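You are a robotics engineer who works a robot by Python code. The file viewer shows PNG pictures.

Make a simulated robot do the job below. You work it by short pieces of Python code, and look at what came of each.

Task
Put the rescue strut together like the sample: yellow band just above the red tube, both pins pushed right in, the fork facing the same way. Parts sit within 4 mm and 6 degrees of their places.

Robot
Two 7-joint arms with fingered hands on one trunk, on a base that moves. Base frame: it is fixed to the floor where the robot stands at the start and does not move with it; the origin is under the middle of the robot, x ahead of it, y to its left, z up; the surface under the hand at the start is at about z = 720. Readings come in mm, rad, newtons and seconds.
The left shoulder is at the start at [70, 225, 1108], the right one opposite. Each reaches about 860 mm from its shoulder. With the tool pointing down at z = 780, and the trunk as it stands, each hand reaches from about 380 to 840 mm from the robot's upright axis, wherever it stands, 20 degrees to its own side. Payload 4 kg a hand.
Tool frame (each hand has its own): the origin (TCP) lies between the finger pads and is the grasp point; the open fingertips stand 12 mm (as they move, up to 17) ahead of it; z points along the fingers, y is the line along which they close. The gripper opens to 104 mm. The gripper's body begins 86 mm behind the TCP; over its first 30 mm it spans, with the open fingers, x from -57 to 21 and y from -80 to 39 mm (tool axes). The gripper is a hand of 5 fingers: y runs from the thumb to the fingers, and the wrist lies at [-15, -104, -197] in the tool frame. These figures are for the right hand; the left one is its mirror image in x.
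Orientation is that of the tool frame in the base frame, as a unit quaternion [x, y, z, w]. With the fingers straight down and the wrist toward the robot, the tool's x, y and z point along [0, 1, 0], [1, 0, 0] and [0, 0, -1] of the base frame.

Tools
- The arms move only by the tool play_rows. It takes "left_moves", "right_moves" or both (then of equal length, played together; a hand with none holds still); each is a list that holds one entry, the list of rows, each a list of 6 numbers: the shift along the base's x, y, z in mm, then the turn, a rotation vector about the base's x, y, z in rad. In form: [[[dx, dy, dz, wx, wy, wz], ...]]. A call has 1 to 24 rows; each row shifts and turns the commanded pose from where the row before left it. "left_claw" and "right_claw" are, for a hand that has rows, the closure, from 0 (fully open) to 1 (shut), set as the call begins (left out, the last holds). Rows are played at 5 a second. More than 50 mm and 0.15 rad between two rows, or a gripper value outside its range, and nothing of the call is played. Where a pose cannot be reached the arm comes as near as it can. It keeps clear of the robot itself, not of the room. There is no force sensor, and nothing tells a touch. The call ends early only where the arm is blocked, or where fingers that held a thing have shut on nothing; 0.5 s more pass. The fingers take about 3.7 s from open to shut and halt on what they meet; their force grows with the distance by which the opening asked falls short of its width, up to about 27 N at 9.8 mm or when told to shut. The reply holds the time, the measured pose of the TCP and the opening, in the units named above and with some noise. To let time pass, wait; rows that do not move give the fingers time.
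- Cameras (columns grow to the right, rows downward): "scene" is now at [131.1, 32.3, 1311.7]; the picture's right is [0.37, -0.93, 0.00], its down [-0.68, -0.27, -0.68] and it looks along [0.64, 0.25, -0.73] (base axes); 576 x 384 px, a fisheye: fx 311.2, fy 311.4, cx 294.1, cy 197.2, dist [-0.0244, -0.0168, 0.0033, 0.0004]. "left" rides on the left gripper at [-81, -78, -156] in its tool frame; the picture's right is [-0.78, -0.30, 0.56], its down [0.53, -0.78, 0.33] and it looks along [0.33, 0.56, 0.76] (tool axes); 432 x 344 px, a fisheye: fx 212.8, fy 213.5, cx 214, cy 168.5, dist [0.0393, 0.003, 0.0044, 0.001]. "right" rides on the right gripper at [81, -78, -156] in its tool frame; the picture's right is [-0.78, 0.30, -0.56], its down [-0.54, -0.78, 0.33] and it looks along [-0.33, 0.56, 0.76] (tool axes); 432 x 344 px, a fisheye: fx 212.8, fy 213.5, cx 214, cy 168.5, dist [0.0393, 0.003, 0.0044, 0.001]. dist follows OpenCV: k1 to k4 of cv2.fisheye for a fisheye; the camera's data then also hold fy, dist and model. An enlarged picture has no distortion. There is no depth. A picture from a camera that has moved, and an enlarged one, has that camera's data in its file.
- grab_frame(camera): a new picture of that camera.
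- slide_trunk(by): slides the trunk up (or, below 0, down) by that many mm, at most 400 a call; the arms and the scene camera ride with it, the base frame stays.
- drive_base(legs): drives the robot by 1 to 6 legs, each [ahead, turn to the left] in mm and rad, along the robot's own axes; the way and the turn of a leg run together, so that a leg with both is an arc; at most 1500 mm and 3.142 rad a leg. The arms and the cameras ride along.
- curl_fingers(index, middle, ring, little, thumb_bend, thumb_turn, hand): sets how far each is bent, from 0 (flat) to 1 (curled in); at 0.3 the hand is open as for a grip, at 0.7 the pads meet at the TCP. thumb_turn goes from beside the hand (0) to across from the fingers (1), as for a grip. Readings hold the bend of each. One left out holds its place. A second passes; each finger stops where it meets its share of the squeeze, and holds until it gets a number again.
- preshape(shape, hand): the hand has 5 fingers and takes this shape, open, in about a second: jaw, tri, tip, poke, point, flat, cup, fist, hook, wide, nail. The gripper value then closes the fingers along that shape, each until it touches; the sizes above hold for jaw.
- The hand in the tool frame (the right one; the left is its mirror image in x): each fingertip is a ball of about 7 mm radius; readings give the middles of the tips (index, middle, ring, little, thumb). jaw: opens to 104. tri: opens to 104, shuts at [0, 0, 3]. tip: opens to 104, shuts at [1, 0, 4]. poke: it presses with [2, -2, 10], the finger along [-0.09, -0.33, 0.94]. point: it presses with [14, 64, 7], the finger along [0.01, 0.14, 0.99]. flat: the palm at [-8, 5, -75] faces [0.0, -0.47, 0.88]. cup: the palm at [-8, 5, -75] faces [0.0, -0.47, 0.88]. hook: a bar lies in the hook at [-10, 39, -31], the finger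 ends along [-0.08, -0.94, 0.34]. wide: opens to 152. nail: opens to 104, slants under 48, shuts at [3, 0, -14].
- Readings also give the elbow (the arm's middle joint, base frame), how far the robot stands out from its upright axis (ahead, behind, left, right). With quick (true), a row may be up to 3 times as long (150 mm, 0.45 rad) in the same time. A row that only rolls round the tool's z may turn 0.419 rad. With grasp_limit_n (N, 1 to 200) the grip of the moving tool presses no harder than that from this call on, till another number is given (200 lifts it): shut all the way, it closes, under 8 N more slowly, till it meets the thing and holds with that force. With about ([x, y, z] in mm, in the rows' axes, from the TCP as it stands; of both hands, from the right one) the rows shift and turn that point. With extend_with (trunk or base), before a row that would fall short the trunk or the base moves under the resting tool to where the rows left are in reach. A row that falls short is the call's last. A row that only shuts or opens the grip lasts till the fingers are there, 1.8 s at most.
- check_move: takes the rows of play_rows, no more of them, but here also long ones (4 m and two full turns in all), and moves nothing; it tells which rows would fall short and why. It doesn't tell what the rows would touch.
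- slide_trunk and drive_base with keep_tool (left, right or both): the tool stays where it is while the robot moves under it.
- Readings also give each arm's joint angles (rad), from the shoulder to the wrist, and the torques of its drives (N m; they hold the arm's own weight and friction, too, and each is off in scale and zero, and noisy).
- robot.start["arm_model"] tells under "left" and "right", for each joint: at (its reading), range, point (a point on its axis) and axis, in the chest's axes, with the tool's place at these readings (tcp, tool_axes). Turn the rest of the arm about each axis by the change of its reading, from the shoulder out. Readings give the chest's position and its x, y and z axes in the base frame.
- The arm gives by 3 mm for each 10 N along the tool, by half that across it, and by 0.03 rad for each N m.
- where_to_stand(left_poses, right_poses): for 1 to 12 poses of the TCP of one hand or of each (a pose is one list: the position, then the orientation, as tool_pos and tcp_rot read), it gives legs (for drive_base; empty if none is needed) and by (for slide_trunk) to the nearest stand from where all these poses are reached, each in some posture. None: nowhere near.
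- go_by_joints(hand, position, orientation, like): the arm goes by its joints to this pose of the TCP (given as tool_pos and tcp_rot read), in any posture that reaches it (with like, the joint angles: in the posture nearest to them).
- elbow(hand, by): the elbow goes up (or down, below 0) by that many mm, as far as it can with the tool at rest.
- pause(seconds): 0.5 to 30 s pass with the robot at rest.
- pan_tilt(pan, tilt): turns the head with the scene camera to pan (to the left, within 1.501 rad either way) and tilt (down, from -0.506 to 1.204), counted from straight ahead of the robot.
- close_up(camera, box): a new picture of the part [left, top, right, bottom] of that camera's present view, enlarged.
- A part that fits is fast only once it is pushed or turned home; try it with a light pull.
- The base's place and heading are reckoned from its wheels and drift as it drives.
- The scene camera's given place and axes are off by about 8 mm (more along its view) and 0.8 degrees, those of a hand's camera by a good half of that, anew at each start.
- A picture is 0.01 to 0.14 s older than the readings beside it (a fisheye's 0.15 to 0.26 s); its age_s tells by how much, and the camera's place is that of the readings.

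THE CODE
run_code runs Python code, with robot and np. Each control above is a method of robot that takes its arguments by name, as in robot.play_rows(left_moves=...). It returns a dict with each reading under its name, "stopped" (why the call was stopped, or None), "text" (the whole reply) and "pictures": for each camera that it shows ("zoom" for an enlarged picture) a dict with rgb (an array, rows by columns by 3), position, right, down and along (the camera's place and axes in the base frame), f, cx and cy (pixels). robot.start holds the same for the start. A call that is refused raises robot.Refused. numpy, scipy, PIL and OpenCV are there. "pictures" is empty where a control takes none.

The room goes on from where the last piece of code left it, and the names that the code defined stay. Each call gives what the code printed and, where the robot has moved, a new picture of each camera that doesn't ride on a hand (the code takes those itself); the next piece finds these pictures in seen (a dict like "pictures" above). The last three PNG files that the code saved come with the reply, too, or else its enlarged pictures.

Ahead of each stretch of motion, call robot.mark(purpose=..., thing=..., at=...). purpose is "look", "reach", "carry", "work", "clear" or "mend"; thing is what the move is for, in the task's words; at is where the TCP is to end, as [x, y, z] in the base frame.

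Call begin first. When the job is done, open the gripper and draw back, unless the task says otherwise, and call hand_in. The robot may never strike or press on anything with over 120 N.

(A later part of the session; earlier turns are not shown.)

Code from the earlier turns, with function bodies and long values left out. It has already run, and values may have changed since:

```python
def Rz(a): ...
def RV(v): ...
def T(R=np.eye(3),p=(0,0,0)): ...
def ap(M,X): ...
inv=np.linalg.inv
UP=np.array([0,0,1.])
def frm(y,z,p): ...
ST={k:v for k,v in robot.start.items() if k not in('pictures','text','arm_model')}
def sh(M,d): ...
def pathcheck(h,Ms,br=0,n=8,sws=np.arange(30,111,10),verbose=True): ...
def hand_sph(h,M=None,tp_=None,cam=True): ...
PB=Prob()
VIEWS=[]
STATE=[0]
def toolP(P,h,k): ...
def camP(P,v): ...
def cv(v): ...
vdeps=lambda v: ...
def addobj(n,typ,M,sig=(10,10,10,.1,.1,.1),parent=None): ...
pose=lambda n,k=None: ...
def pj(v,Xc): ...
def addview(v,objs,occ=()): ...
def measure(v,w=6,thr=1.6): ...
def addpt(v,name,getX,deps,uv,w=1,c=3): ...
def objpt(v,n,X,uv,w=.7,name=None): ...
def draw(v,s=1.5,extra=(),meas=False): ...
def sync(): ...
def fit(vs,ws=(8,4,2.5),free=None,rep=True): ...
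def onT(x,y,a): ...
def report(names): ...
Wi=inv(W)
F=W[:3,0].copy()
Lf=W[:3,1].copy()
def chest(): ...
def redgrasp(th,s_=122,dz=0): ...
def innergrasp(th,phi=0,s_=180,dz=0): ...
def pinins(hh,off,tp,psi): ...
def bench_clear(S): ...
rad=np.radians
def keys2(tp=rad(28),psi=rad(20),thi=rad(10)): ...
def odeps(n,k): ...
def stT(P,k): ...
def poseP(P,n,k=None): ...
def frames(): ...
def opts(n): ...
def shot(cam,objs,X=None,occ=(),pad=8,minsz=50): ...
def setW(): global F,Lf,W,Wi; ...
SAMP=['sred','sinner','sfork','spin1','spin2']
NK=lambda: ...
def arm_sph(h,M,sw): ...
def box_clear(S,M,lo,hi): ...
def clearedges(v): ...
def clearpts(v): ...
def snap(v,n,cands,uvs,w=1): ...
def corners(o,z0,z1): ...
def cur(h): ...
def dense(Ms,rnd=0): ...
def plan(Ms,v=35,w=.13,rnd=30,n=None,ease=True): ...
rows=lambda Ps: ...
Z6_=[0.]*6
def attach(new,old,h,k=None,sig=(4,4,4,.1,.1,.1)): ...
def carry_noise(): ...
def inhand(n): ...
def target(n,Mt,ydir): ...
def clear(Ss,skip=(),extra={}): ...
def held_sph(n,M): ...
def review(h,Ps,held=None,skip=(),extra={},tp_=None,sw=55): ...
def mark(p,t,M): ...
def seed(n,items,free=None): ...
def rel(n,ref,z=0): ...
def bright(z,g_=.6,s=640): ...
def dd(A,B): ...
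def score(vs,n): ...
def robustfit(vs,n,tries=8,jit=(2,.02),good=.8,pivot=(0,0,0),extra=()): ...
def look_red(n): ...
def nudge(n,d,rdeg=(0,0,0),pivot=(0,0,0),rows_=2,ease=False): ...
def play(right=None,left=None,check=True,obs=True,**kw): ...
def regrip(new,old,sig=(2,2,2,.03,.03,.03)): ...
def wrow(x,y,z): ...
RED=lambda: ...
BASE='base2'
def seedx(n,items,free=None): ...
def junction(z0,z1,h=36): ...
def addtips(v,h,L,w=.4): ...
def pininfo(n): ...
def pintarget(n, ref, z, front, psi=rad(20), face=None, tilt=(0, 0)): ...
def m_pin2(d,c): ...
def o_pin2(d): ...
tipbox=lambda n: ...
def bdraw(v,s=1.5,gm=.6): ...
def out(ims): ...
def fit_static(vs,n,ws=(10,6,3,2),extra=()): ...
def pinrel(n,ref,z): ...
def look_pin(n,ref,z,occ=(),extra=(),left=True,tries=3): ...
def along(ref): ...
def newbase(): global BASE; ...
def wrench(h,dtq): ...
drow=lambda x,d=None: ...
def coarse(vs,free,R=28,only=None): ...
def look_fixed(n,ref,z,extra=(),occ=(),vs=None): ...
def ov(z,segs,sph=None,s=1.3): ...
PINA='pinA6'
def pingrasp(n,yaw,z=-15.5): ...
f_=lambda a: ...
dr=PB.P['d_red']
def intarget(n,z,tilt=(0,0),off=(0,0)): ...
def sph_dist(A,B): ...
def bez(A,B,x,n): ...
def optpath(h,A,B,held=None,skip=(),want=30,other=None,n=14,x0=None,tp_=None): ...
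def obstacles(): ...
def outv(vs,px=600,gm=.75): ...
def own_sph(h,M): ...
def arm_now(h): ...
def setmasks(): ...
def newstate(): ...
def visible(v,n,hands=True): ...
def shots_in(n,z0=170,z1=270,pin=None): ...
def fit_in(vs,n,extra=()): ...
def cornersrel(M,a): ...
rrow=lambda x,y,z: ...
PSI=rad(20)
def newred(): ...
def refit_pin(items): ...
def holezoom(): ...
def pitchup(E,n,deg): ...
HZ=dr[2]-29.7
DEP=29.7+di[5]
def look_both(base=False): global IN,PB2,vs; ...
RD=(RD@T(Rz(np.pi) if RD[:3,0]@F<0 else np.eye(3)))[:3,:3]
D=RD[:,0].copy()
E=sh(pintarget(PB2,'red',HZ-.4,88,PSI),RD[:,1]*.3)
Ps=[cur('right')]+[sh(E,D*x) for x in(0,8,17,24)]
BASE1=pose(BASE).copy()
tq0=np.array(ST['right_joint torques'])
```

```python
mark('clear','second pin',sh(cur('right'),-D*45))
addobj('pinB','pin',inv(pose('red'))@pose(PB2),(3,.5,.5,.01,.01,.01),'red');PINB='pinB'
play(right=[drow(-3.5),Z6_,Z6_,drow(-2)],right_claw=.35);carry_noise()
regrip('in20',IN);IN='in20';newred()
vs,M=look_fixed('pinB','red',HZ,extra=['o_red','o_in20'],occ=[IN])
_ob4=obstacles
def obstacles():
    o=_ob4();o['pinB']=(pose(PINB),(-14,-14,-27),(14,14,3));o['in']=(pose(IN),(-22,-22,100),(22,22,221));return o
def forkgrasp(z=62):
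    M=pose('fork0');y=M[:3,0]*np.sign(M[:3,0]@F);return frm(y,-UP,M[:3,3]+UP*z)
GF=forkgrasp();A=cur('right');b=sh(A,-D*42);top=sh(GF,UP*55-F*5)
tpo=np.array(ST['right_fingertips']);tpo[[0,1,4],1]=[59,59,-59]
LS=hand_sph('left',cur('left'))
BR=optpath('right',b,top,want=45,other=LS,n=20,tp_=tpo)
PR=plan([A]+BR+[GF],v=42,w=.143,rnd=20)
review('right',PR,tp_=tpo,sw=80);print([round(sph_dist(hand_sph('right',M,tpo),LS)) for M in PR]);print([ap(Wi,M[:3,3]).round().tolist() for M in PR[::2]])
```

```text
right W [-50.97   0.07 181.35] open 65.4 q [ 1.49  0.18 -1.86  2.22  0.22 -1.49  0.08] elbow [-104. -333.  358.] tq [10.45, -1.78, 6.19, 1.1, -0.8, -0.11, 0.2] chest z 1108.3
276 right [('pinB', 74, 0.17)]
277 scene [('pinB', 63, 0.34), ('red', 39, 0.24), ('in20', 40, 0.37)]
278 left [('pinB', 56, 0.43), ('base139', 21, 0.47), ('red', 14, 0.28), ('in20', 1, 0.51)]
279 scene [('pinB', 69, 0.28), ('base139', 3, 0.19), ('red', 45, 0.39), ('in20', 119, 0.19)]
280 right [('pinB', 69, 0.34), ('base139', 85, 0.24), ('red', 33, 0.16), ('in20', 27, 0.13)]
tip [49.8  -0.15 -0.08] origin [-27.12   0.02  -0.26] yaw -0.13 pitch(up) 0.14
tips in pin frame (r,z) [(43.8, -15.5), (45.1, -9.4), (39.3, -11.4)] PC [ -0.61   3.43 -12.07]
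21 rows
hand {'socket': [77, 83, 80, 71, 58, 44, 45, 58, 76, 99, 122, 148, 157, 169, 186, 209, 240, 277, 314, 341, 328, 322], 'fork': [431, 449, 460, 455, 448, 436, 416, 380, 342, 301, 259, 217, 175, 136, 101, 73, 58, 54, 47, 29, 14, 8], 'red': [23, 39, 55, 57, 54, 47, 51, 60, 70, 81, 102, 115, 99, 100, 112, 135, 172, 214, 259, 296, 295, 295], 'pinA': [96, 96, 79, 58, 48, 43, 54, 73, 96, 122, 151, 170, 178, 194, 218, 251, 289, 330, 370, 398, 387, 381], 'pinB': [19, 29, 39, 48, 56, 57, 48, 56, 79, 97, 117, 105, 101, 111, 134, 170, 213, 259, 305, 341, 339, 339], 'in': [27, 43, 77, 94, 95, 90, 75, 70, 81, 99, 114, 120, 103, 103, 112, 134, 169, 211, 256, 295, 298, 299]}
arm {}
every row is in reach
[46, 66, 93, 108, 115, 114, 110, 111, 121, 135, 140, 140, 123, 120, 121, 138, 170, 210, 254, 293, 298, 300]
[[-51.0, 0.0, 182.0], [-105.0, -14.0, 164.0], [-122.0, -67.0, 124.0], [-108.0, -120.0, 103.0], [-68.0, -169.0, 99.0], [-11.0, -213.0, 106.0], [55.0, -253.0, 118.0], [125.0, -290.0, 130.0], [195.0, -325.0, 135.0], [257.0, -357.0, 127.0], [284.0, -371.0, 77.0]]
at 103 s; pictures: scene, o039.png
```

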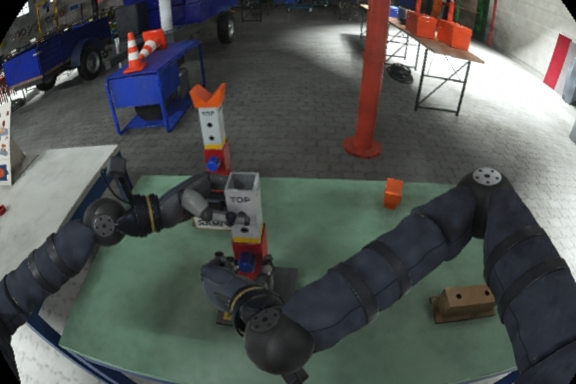

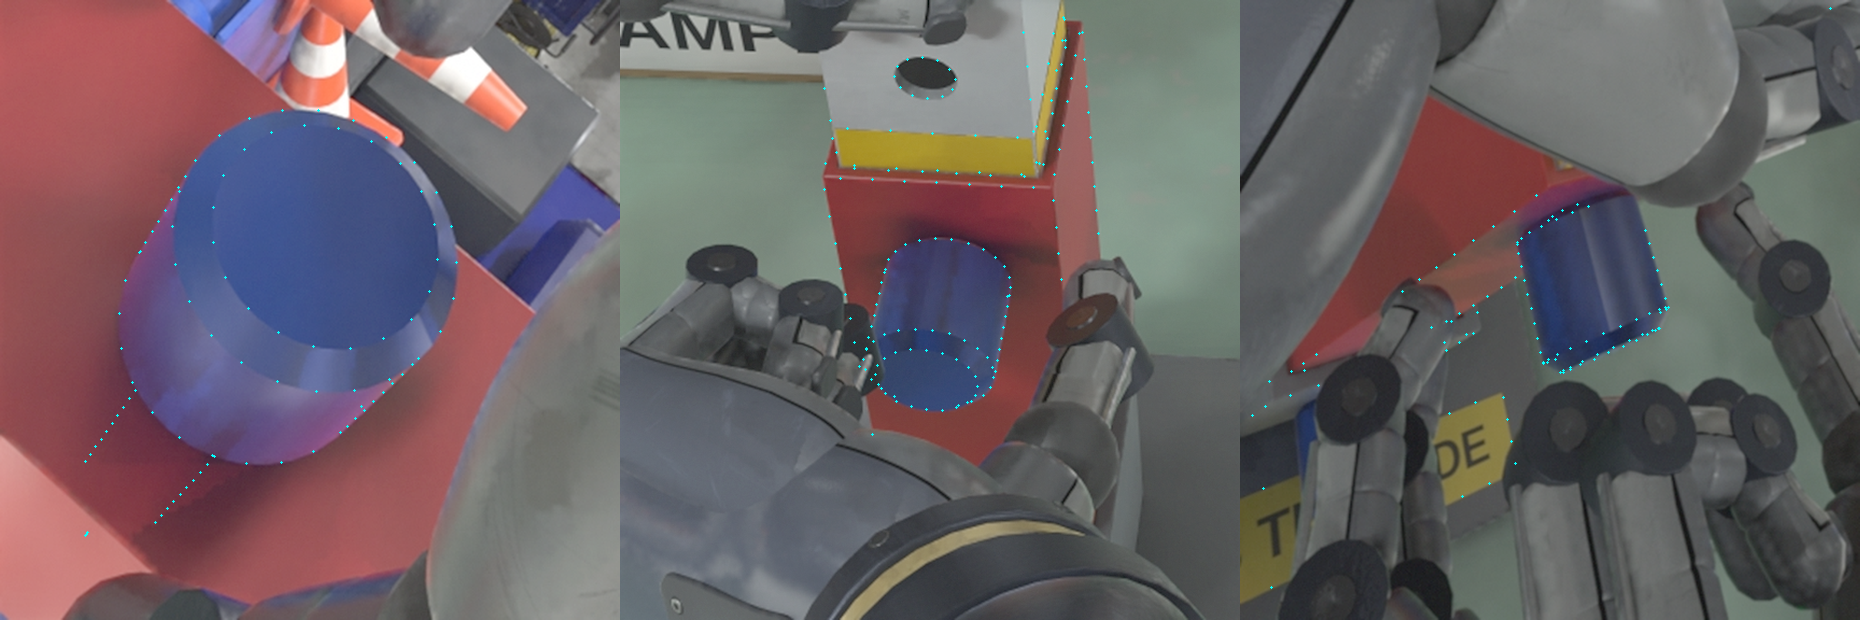

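```python
mark('reach','fork',GF)
play(right=rows(PR),right_claw=0);print(ST['right_fingertips'])
PB.P['n_left_%d'%STATE[0]][:]=PB.P['n_left_%d'%(STATE[0]-1)]
vs=[shot('right',['fork0']),shot('scene',['fork0'],pad=18),shot('scene',['red',BASE,PINA,PINB,IN]),shot('right',SAMP,occ=['sbase']),shot('right',[BASE,PINA],occ=['red']),shot('left',[IN])];vs=[v for v in vs if v]
coarse(vs,NK());fit(vs,(8,5,3,2),free=NK());report(NK());print('error',dd(forkgrasp(),cur('right')))
outv(vs[:3])
```

```text
right W [ 285.44 -371.82   61.45] open 103.8 q [ 1.25  0.35 -1.14  0.56  0.76 -0.94  0.68] elbow [-124. -388.  294.] tq [17.81, 0.28, 3.04, 3.22, -0.25, 0.66, 0.08] chest z 1108.0
[[9.6, 59.4, 2.9], [-8.2, 58.6, 4.2], [-24.8, -6.9, -55.0], [-35.7, -8.1, -62.6], [0.6, -60.2, 1.6]]
not in view right ['sred', 'sinner', 'sfork', 'spin1', 'spin2']
not in view right ['base139', 'pinA6']
281 right [('fork0', 90, 0.57)]
282 scene [('fork0', 81, 0.42)]
283 scene [('red', 72, 0.29), ('base139', 84, 0.28), ('pinA6', 63, 0.35), ('pinB', 69, 0.23), ('in20', 112, 0.18)]
284 left [('in20', 66, 1.08)]
n_scene_41 (array([0.16, 0.32, 0.25]), array([ 0.03, -0.01, -0.04])) sd [0.51 0.53 0.45 0.   0.   0.  ]
n_left_41 (array([ 0.62, -0.24,  0.07]), array([ 0.02, -0.06, -0.03])) sd [0.68 0.63 0.19 0.   0.   0.  ]
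n_right_41 (array([0.17, 1.49, 1.89]), array([-0.02, -0.04, -0.03])) sd [0.17 0.18 0.36 0.   0.   0.  ]
error [ 0.77 -0.74 -2.36  0.2   0.07 -0.3 ]
at 108 s; pictures: scene, o040.png
```

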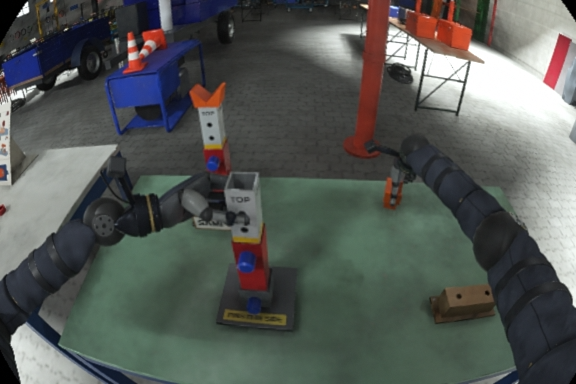

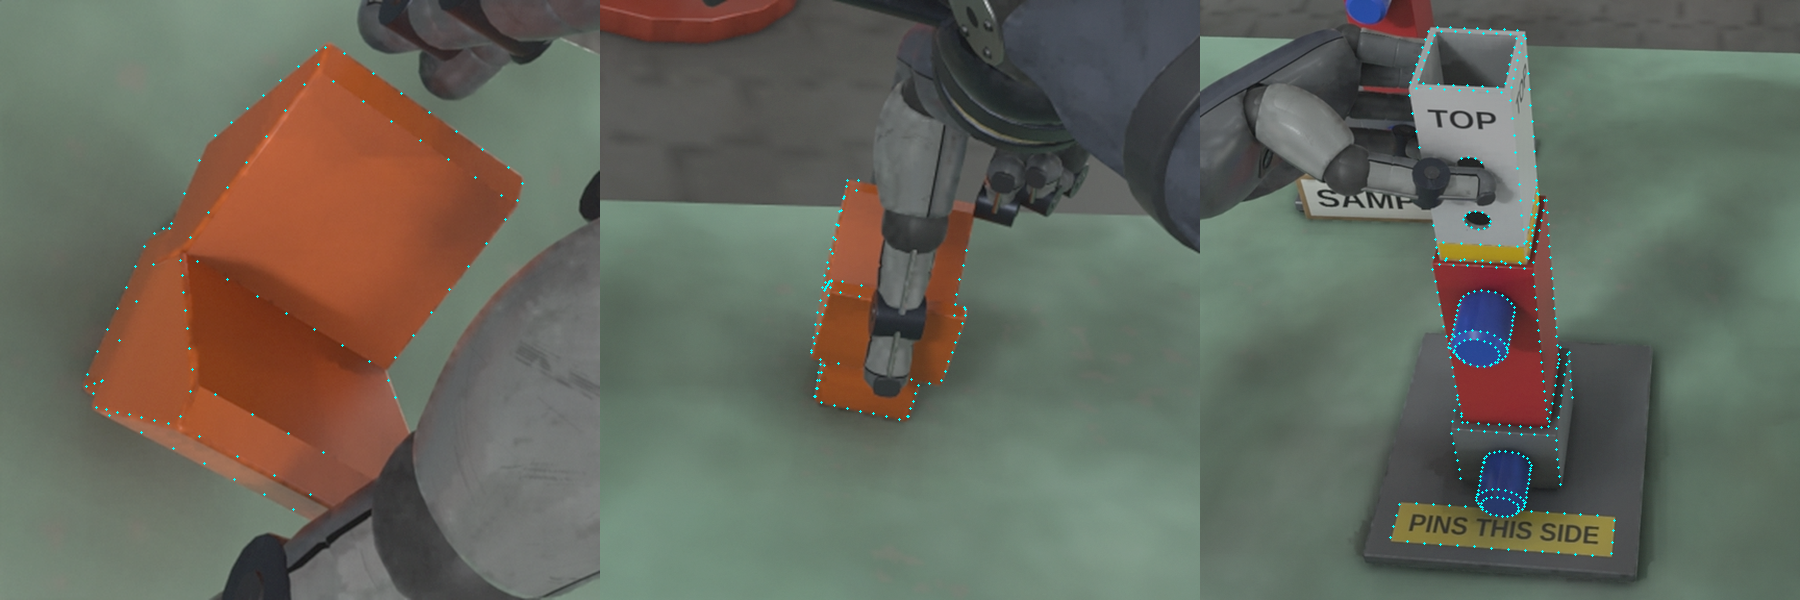

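```python
play(right=[Z6_]*8,right_claw=1,grasp_limit_n=22);carry_noise();print(ST['right_fingertips'],ST['left_opening'])
attach('fk1','fork0','right',sig=(4,4,4,.1,.1,.1));regrip('in21',IN);IN='in21';newred()
vs=[shot('right',['fk1']),shot('scene',['fk1'],pad=18),shot('scene',['red',BASE,PINA,PINB,IN]),shot('left',[IN],ap(pose(IN),corners(22,170,221))),shot('scene',[IN],ap(pose(IN),corners(22,190,221)))]
fr=NK()+['o_fk1','o_'+IN,'o_red'];coarse(vs,fr);fit(vs,(8,5,3,2),free=fr);print('fork moved',dd(pose('fork0'),pose('fk1')));print(ap(inv(inhand('fk1')),np.array(ST['right_fingertips'])[[0,1,4]]))
outv([vs[0],vs[3],vs[4]])
df=PB.P['d_fork'];di=PB.P['d_inner'];print(df,di)
def fktarget(n,z,tilt=(0,0),off=(0,0)):
    R=pose(IN);R=R@T(Rz(np.pi) if R[:3,0]@F<0 else np.eye(3))
    return target(n,R@T(RV([rad(tilt[0]),rad(tilt[1]),0])@Rz(np.pi/2),[off[0],off[1],di[2]+z]),Lf)
A=cur('right');EF=fktarget('fk1',14,(-3,-3));EF2=fktarget('fk1',-df[6]-2);LS=hand_sph('left',cur('left'))
BR=optpath('right',sh(A,UP*30-F*4),sh(EF,UP*18),'fk1',skip=['fork'],want=50,other=LS,n=20)
PR=plan([A]+BR+[EF],v=40,w=.14,rnd=15)
review('right',PR,'fk1',skip=['fork'],sw=70);print([round(sph_dist(hand_sph('right',M),LS)) for M in PR+[EF2]]);print([ap(Wi,M[:3,3]).round().tolist() for M in PR[::2]])
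print(robot.check_move(right_moves=[rows(PR+[EF2])])['text'].split('\n')[0],pathcheck('right',[inv(chest())@EF]*2,n=1,verbose=False)[0])
```

```text
right W [ 285.92 -371.7    60.95] open 57.9 q [ 1.25  0.35 -1.14  0.56  0.76 -0.93  0.67] elbow [-124. -388.  294.] tq [18.71, 0.44, 3.45, 3.4, -0.16, 0.8, 0.2] chest z 1108.0
[[8.9, 37.5, 3.8], [-8.5, 37.5, 4.1], [-25.0, -4.8, -65.9], [-36.6, -4.9, -70.8], [0.4, -37.4, 3.3]] 32.6
285 right [('fk1', 86, 0.51)]
286 scene [('fk1', 89, 0.34)]
287 scene [('red', 74, 0.14), ('base139', 84, 0.43), ('pinA6', 62, 0.24), ('pinB', 69, 0.28), ('in21', 112, 0.24)]
288 left [('in21', 72, 0.12)]
289 scene [('in21', 86, 0.18)]
fork moved [-0.39 -0.68  1.1  -0.03  0.17  0.17]
[[-36.79  -8.97  56.37]
 [-36.72   8.43  56.02]
 [ 38.14  -0.77  56.51]]
[23.89 35.5  29.07 69.3  40.56 27.94 29.64 17.63] [ 21.57  18.5  220.82   6.3   30.19  80.26 140.54 175.65 111.29 123.35]
18 rows
hand {}
arm {}
held {'table': [1, 24, 50, 74, 100, 128, 157, 187, 216, 246, 274, 301, 326, 348, 364, 370, 364, 350, 337], 'in': [419, 409, 375, 341, 310, 283, 259, 236, 213, 191, 167, 139, 112, 85, 60, 46, 40, 26, 12]}
every row is in reach
[299, 293, 260, 229, 206, 191, 185, 187, 196, 207, 181, 160, 144, 134, 128, 123, 109, 83, 80, 41]
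[[284.0, -371.0, 62.0], [262.0, -349.0, 110.0], [226.0, -302.0, 161.0], [193.0, -261.0, 218.0], [161.0, -221.0, 277.0], [128.0, -180.0, 335.0], [93.0, -134.0, 387.0], [50.0, -82.0, 424.0], [4.0, -24.0, 426.0], [-12.0, -4.0, 398.0]]
every row is in reach (array([ 1.69,  0.23, -1.06,  1.47,  1.71, -1.51, -0.19]), np.float64(0.4965162304907027), np.int64(70))
at 112 s; pictures: scene, o041.png
```

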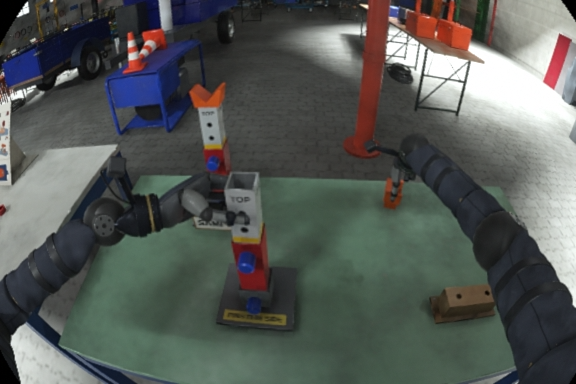

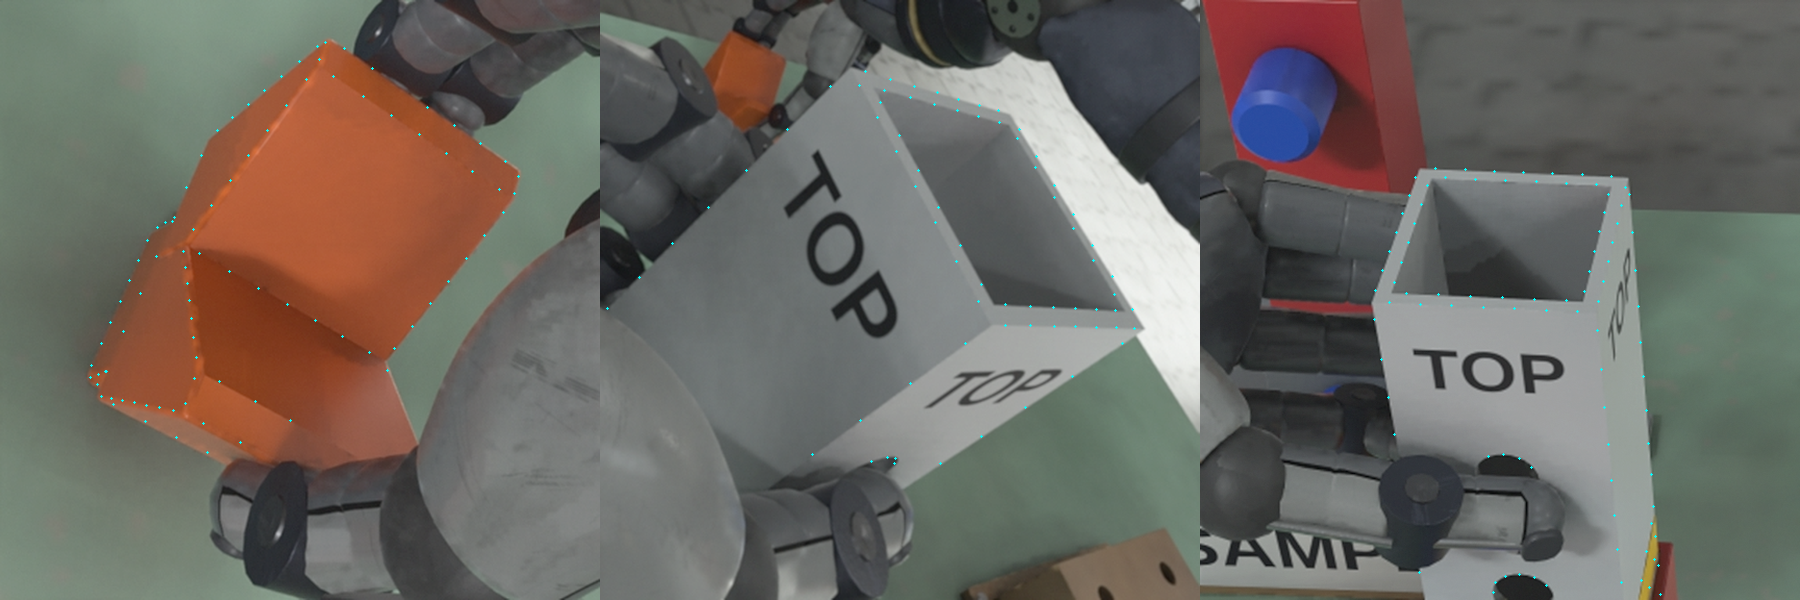

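```python
import inspect
print(STATE, len(PR))
print(np.round(EF,2)); print(np.round(EF2,2))
print(np.round(rows(PR),3))
```

```text
[42] 19
[[   0.95    0.31   -0.06  919.74]
 [   0.31   -0.95    0.02   -7.48]
 [  -0.05   -0.04   -1.   1115.31]
 [   0.      0.      0.      1.  ]]
[[   0.95    0.31    0.01  915.9 ]
 [   0.31   -0.95   -0.01   -5.76]
 [   0.      0.01   -1.   1069.79]
 [   0.      0.      0.      1.  ]]
[[  3.66   0.68  23.06   0.     0.     0.  ]
 [ 25.6  -12.96  25.13   0.01   0.     0.11]
 [ 26.9  -14.6   24.18   0.     0.     0.12]
 [ 25.01 -13.6   26.69   0.     0.     0.11]
 [ 23.71 -12.9   28.18   0.     0.     0.11]
 [ 22.88 -12.47  29.05   0.     0.     0.1 ]
 [ 22.46 -12.24  29.47   0.     0.     0.1 ]
 [ 22.41 -12.21  29.53   0.     0.     0.1 ]
 [ 22.7  -12.37  29.23   0.     0.     0.1 ]
 [ 23.38 -12.72  28.54   0.     0.     0.11]
 [ 24.5  -13.31  27.3    0.     0.     0.11]
 [ 26.18 -14.19  25.2    0.     0.     0.12]
 [ 28.49 -15.4   21.71   0.01   0.     0.13]
 [ 31.11 -16.76  15.67   0.01   0.     0.14]
 [ 32.16 -17.25   6.25   0.01   0.01   0.14]
 [ 32.95 -17.6   -5.02   0.01   0.01   0.14]
 [ 21.77 -11.59 -14.19   0.01   0.01   0.09]
 [  0.83  -0.44 -13.53   0.     0.     0.  ]]
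at 112 s; pictures: none, as the robot has not moved
```

```python
from PIL import Image
ims=[]
for c in ['scene','left','right']:
    p=robot.grab_frame(camera=c)['pictures'][c]
    Image.fromarray(p['rgb']).resize((p['rgb'].shape[1]*2,p['rgb'].shape[0]*2),Image.LANCZOS).save(f'now_{c}.png')
print(ST['right_opening'],ST['left_opening'])
```

```text
57.9 32.6
at 112 s; pictures: now_scene.png, now_left.png, now_right.png
```

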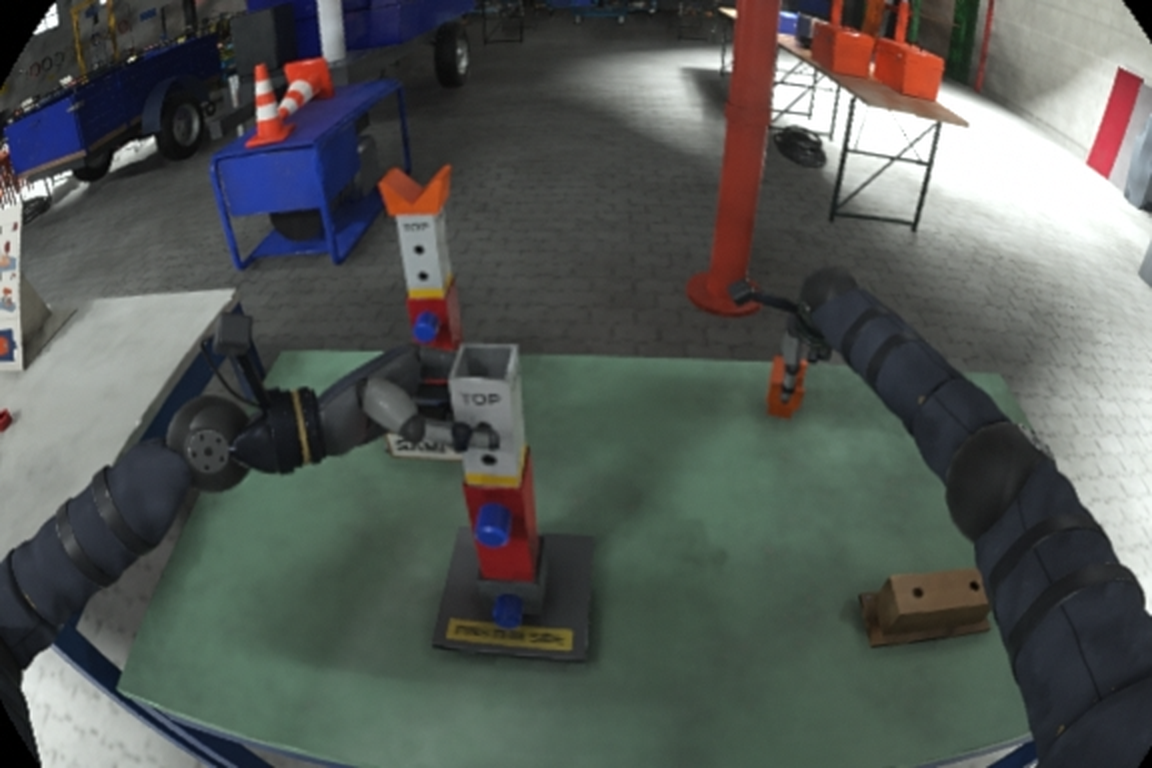

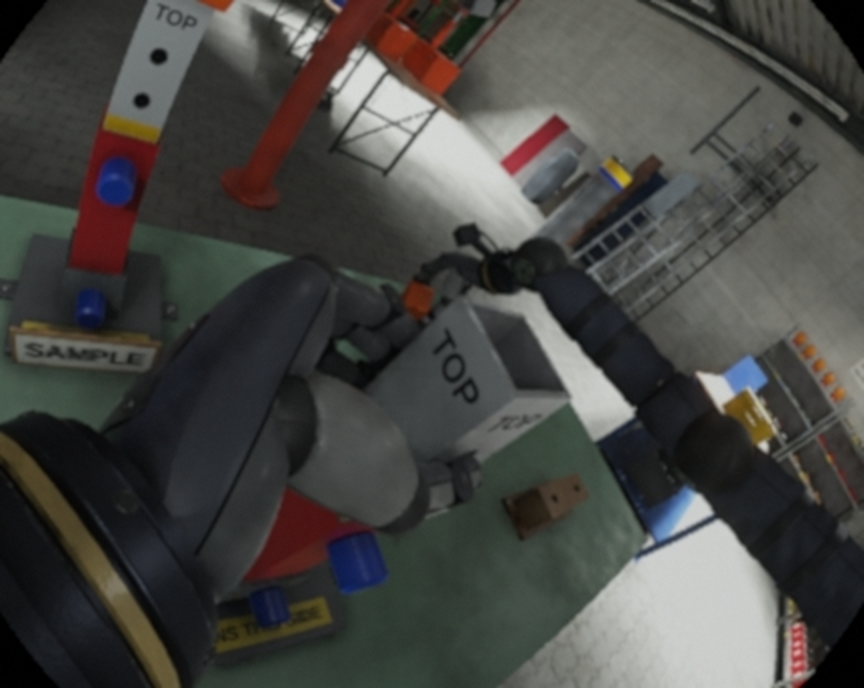

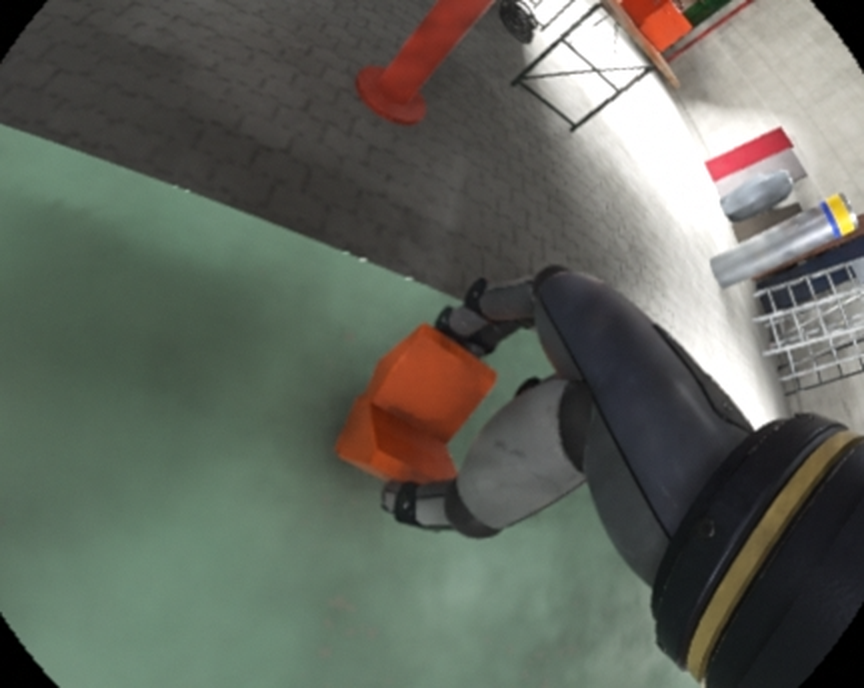

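```python
mark('carry','fork',EF2)
r=play(right=rows(PR))
print(r['stopped'])
regrip('fk2','fk1',(4,4,4,.1,.1,.1))
top=ap(pose(IN),[(a,b,z) for a in(-22,22) for b in (-22,22) for z in (di[2]-35,di[2])])
X=np.vstack([top,opts('fk2')])
vs=[v for v in [shot(c,['fk2',IN],X=X) for c in ['scene','left','right']] if v]
outv(vs)
```

```text
right W [-11.03  -4.65 400.95] open 56.6 q [ 1.63  0.18 -0.95  1.45  1.62 -1.6  -0.18] elbow [-100. -338.  420.] tq [15.48, -0.51, 7.11, 0.35, 0.32, 1.08, 0.18] chest z 1106.3
None
at 116 s; pictures: scene, o042.png
```

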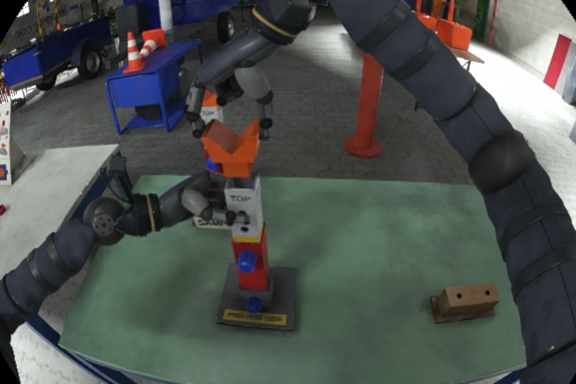

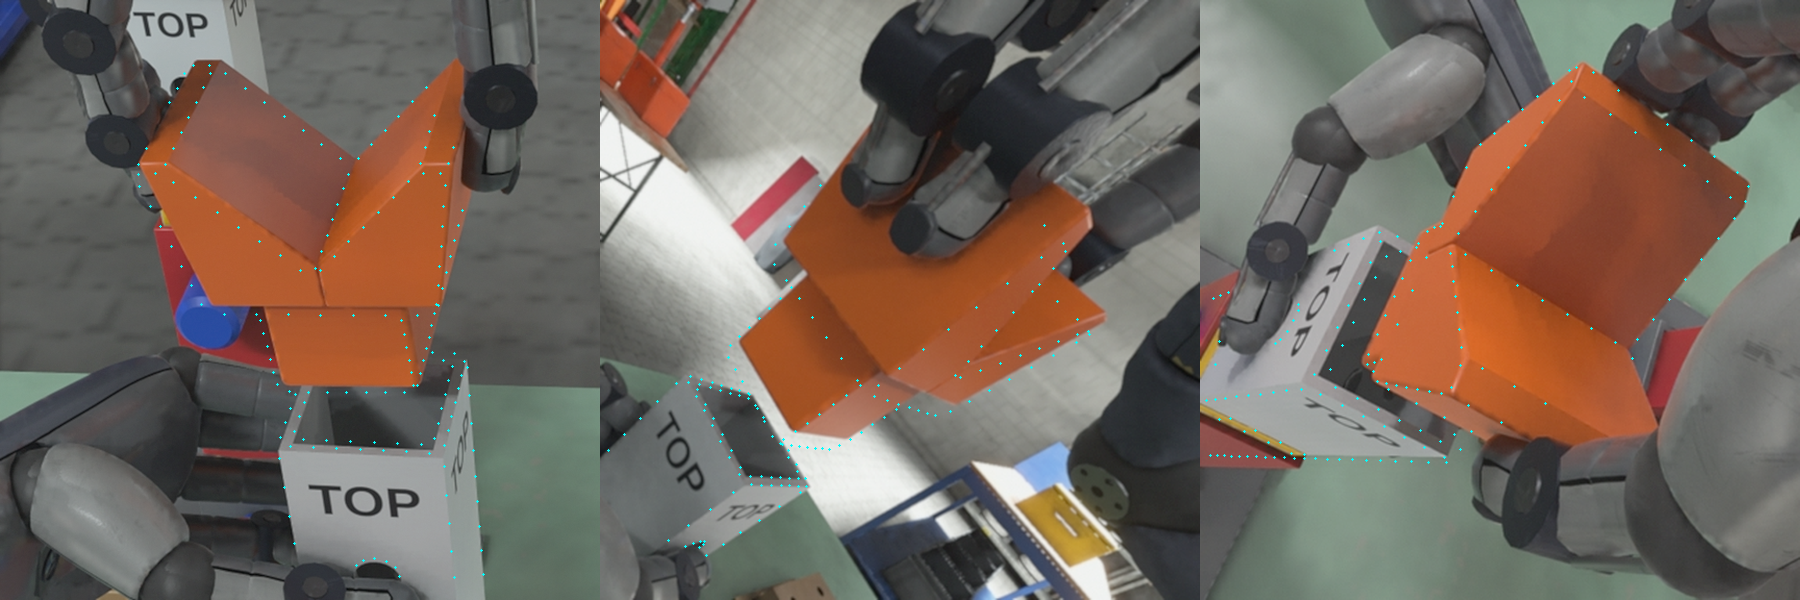

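```python
regrip('in22',IN,(.7,.7,.3,.01,.01,.01))
for v in vs: v['objs']=['in22' if n==IN else n for n in v['objs']]
IN='in22'
Xj=np.vstack([ap(pose(IN),corners(23,di[2]-22,di[2])),ap(pose('fk2'),corners(19,0,30))])
vj=[v for v in [shot(c,['fk2',IN],X=Xj) for c in ['scene','left']] if v]
vr=[v for v in [shot('scene',[BASE,'red',IN],occ=[PINA,PINB]),shot('right',[SAMP],occ=['sbase']),shot('left',[SAMP],occ=['sbase'])] if v]
fr=NK()+['o_fk2','o_'+IN]
coarse(vs+vj+vr,fr)
fit(vs+vj+vr,(12,8,5,3,2,2),free=fr)
M=rel('fk2',IN,di[2])
def fkc(n):
    M=rel(n,IN,di[2]);a=np.arctan2(M[1,0],M[0,0]);M=M@T(Rz(-np.round(a/(np.pi/2))*np.pi/2));cornersrel(M,df[7]);return M
fkc('fk2'); rel(IN,'red',dr[2]-DEP)
print([PB.P[f].round(3) for f in fr])
outv(vs); outv(vj)
```

```text
Traceback (most recent call last):
  File "code104", line 6, in <module>
    vr=[v for v in [shot('scene',[BASE,'red',IN],occ=[PINA,PINB]),shot('right',[SAMP],occ=['sbase']),shot('left',[SAMP],occ=['sbase'])] if v]
                                                                  ~~~~^^^^^^^^^^^^^^^^^^^^^^^^^^^^^^
  File "code31", line 24, in shot
    X=np.vstack([opts(n) for n in objs]) if X is None else np.atleast_2d(X)
                 ~~~~^^^
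  File "code31", line 22, in opts
    t=OBJ[n]['typ'];return ap(pose(n),MOD[t][0](PB.P['d_'+t],np.array([100.,0,0]))[:,:3])
      ~~~^^^
TypeError: unhashable type: 'list'
at 116 s; pictures: 667_zoom.png, 668_zoom.png, 669_zoom.png
```

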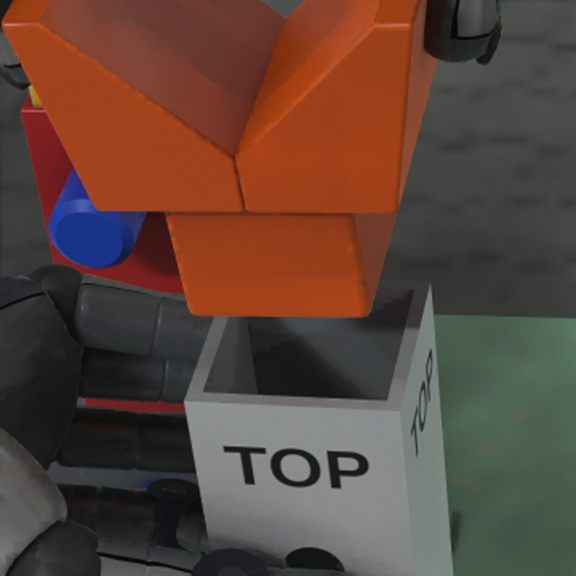

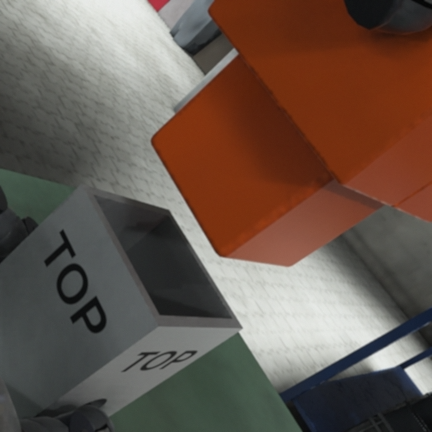

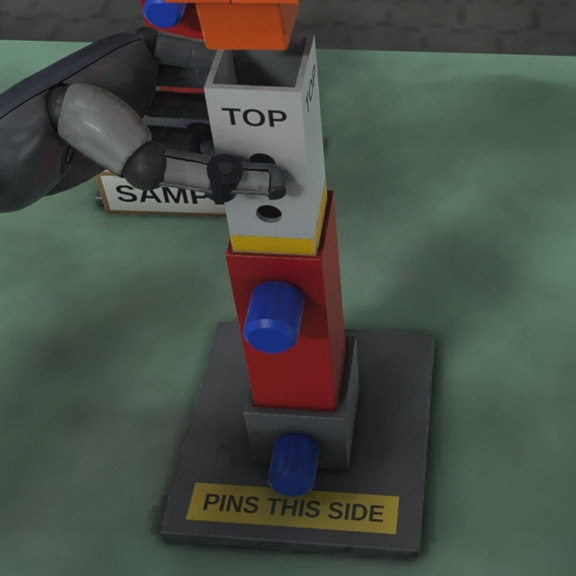

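```python
vr=[VIEWS[-1]]+[v for v in [shot('right',SAMP,occ=['sbase']),shot('left',SAMP,occ=['sbase'])] if v]
fr=NK()+['o_fk2','o_'+IN]
coarse(vs+vj+vr,fr)
fit(vs+vj+vr,(12,8,5,3,2,2),free=fr)
def fkc(n):
    M=rel(n,IN,di[2]);a=np.arctan2(M[1,0],M[0,0]);M=M@T(Rz(-np.round(a/(np.pi/2))*np.pi/2));cornersrel(M,df[7]);return M
fkc('fk2'); rel(IN,'red',dr[2]-DEP)
print([PB.P[f].round(3) for f in fr])
outv(vs); outv(vj); outv(vr)
```

```text
290 scene [('fk2', 109, 0.44), ('in22', 59, 0.09)]
291 left [('fk2', 85, 0.6), ('in22', 62, 0.94)]
292 right [('fk2', 87, 0.48), ('in22', 71, 0.16)]
293 scene [('fk2', 78, 0.61), ('in22', 58, 0.18)]
294 left [('fk2', 42, 0.8), ('in22', 43, 0.74)]
295 scene [('base139', 84, 0.28), ('red', 70, 0.23), ('in22', 101, 0.33)]
296 right [('spin1', 19, 0.4)]
297 left [('sred', 58, 0.2), ('sinner', 66, 0.43), ('sfork', 56, 0.48), ('spin1', 73, 0.33), ('spin2', 71, 0.31)]
fk2 in in22 pos [ 0.49  1.16 19.5 ] rot deg [-2.84 -1.71  0.02]
corners NL,NR,FL,FR [[-17.1, 18.8, 18.1], [-17.1, -16.5, 19.8], [18.1, 18.8, 19.2], [18.1, -16.4, 20.9]]
in22 in red pos [-0.67  0.3  -0.7 ] rot deg [ 0.21  0.26 -0.02]
[array([-0.44, -0.3 , -0.61, -0.  ,  0.  , -0.  ]), array([ 2.42, -0.38,  0.28, -0.  , -0.  ,  0.  ]), array([-1.42, -0.79, -1.18, -0.  , -0.  , -0.  ]), array([ 1.45, -0.37, -0.94,  0.  ,  0.02, -0.  ]), array([-1.26, -0.32, -0.24,  0.  , -0.  , -0.  ])]
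at 116 s; pictures: o043.png, o044.png, o045.png
```

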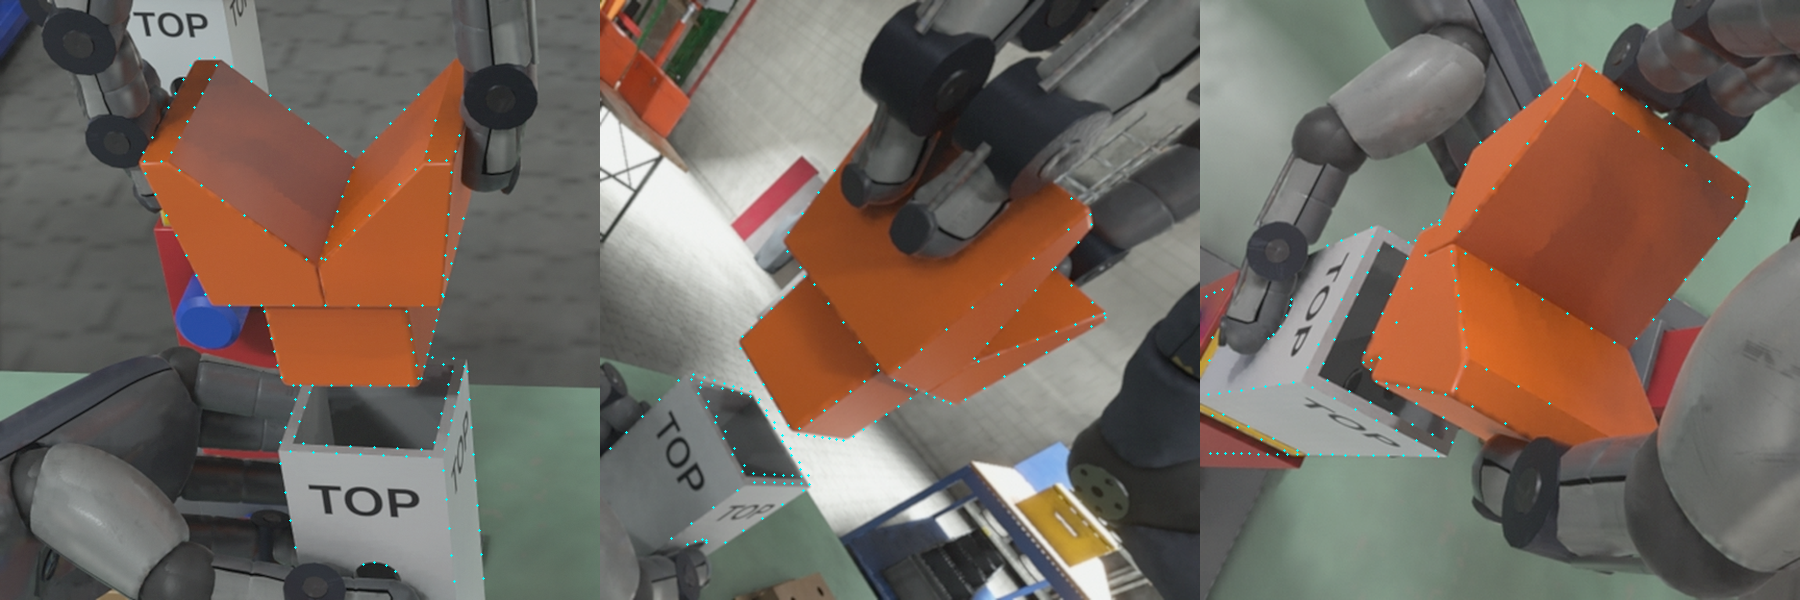

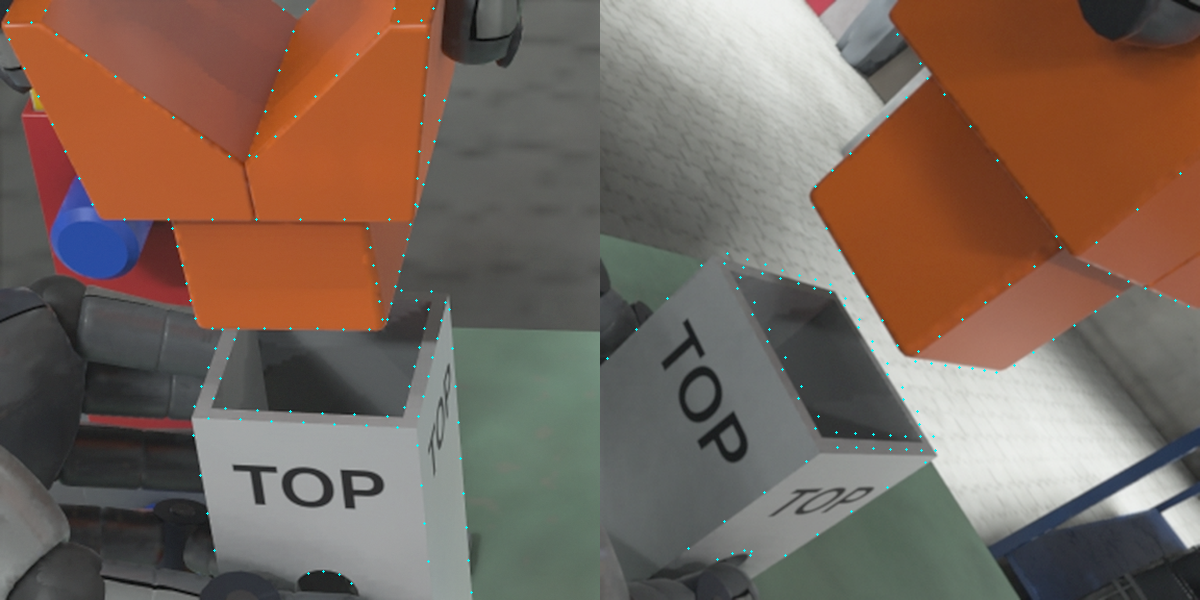

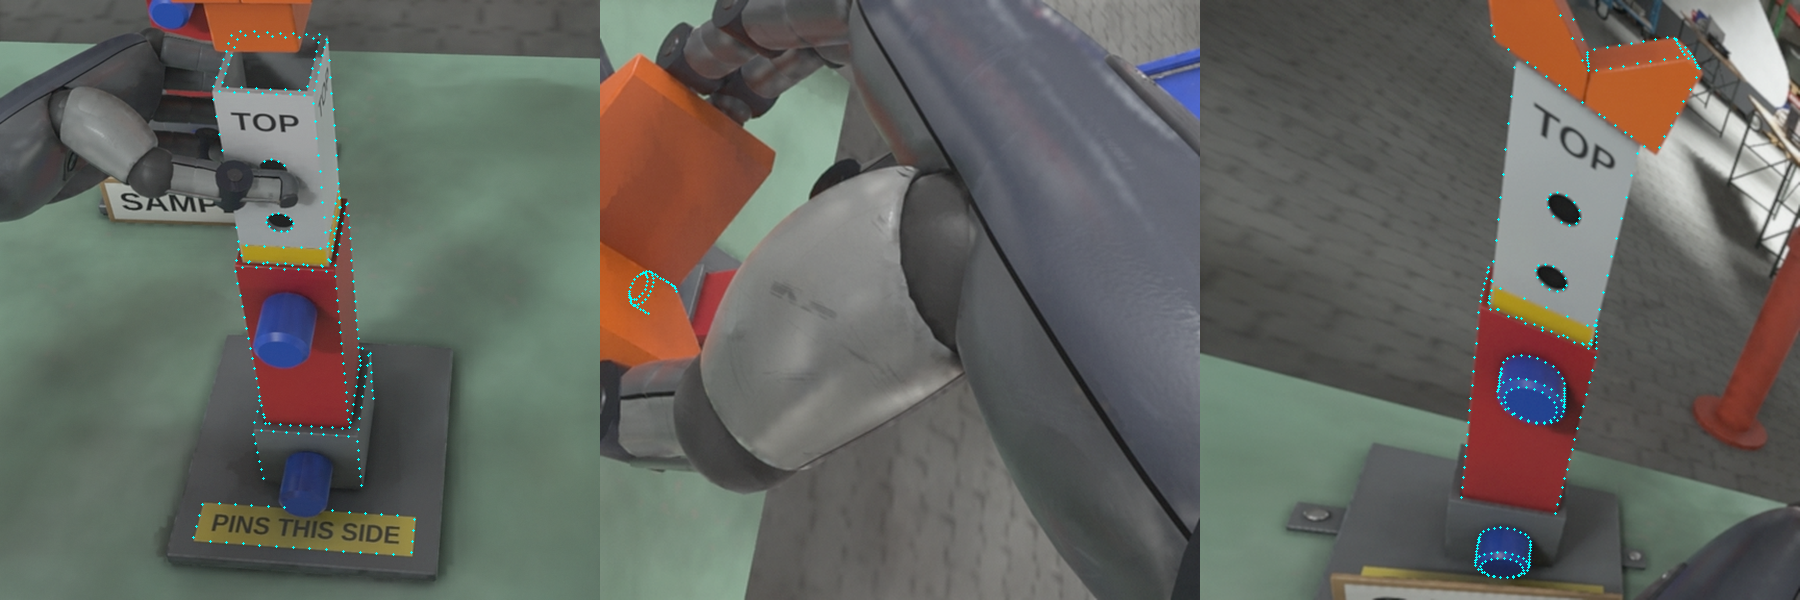

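```python
bad=vr[1]
for n in list(bad['objs']): PB.blocks.pop((bad['id'],n),None)
bad['objs']=[]; vr=[vr[0],vr[2]]
v=vj[1]
s=1 if pose(IN)[:3,0]@F>0 else -1
o=di[0];h=di[2]
pts={'FL':((s*o,s*o,h),(88,183)),'NL':((-s*o,s*o,h),(158,324)),'NR':((-s*o,-s*o,h),(243,328)),'FR':((s*o,-s*o,h),(170,208))}
for k,(Xl,uv) in pts.items():
    print(k,uv,pj(v,ap(inv(camP(PB.P,v))@pose(IN),np.array([Xl]))))
Image.fromarray(v['rgb'][160:350,70:260]).resize((950,950),Image.BICUBIC).save('crop.png')
```

```text
FL (88, 183) [[ 83.72 179.95]]
NL (158, 324) [[162.52 321.67]]
NR (243, 328) [[246.76 324.49]]
FR (170, 208) [[171.39 206.28]]
at 116 s; pictures: crop.png
```

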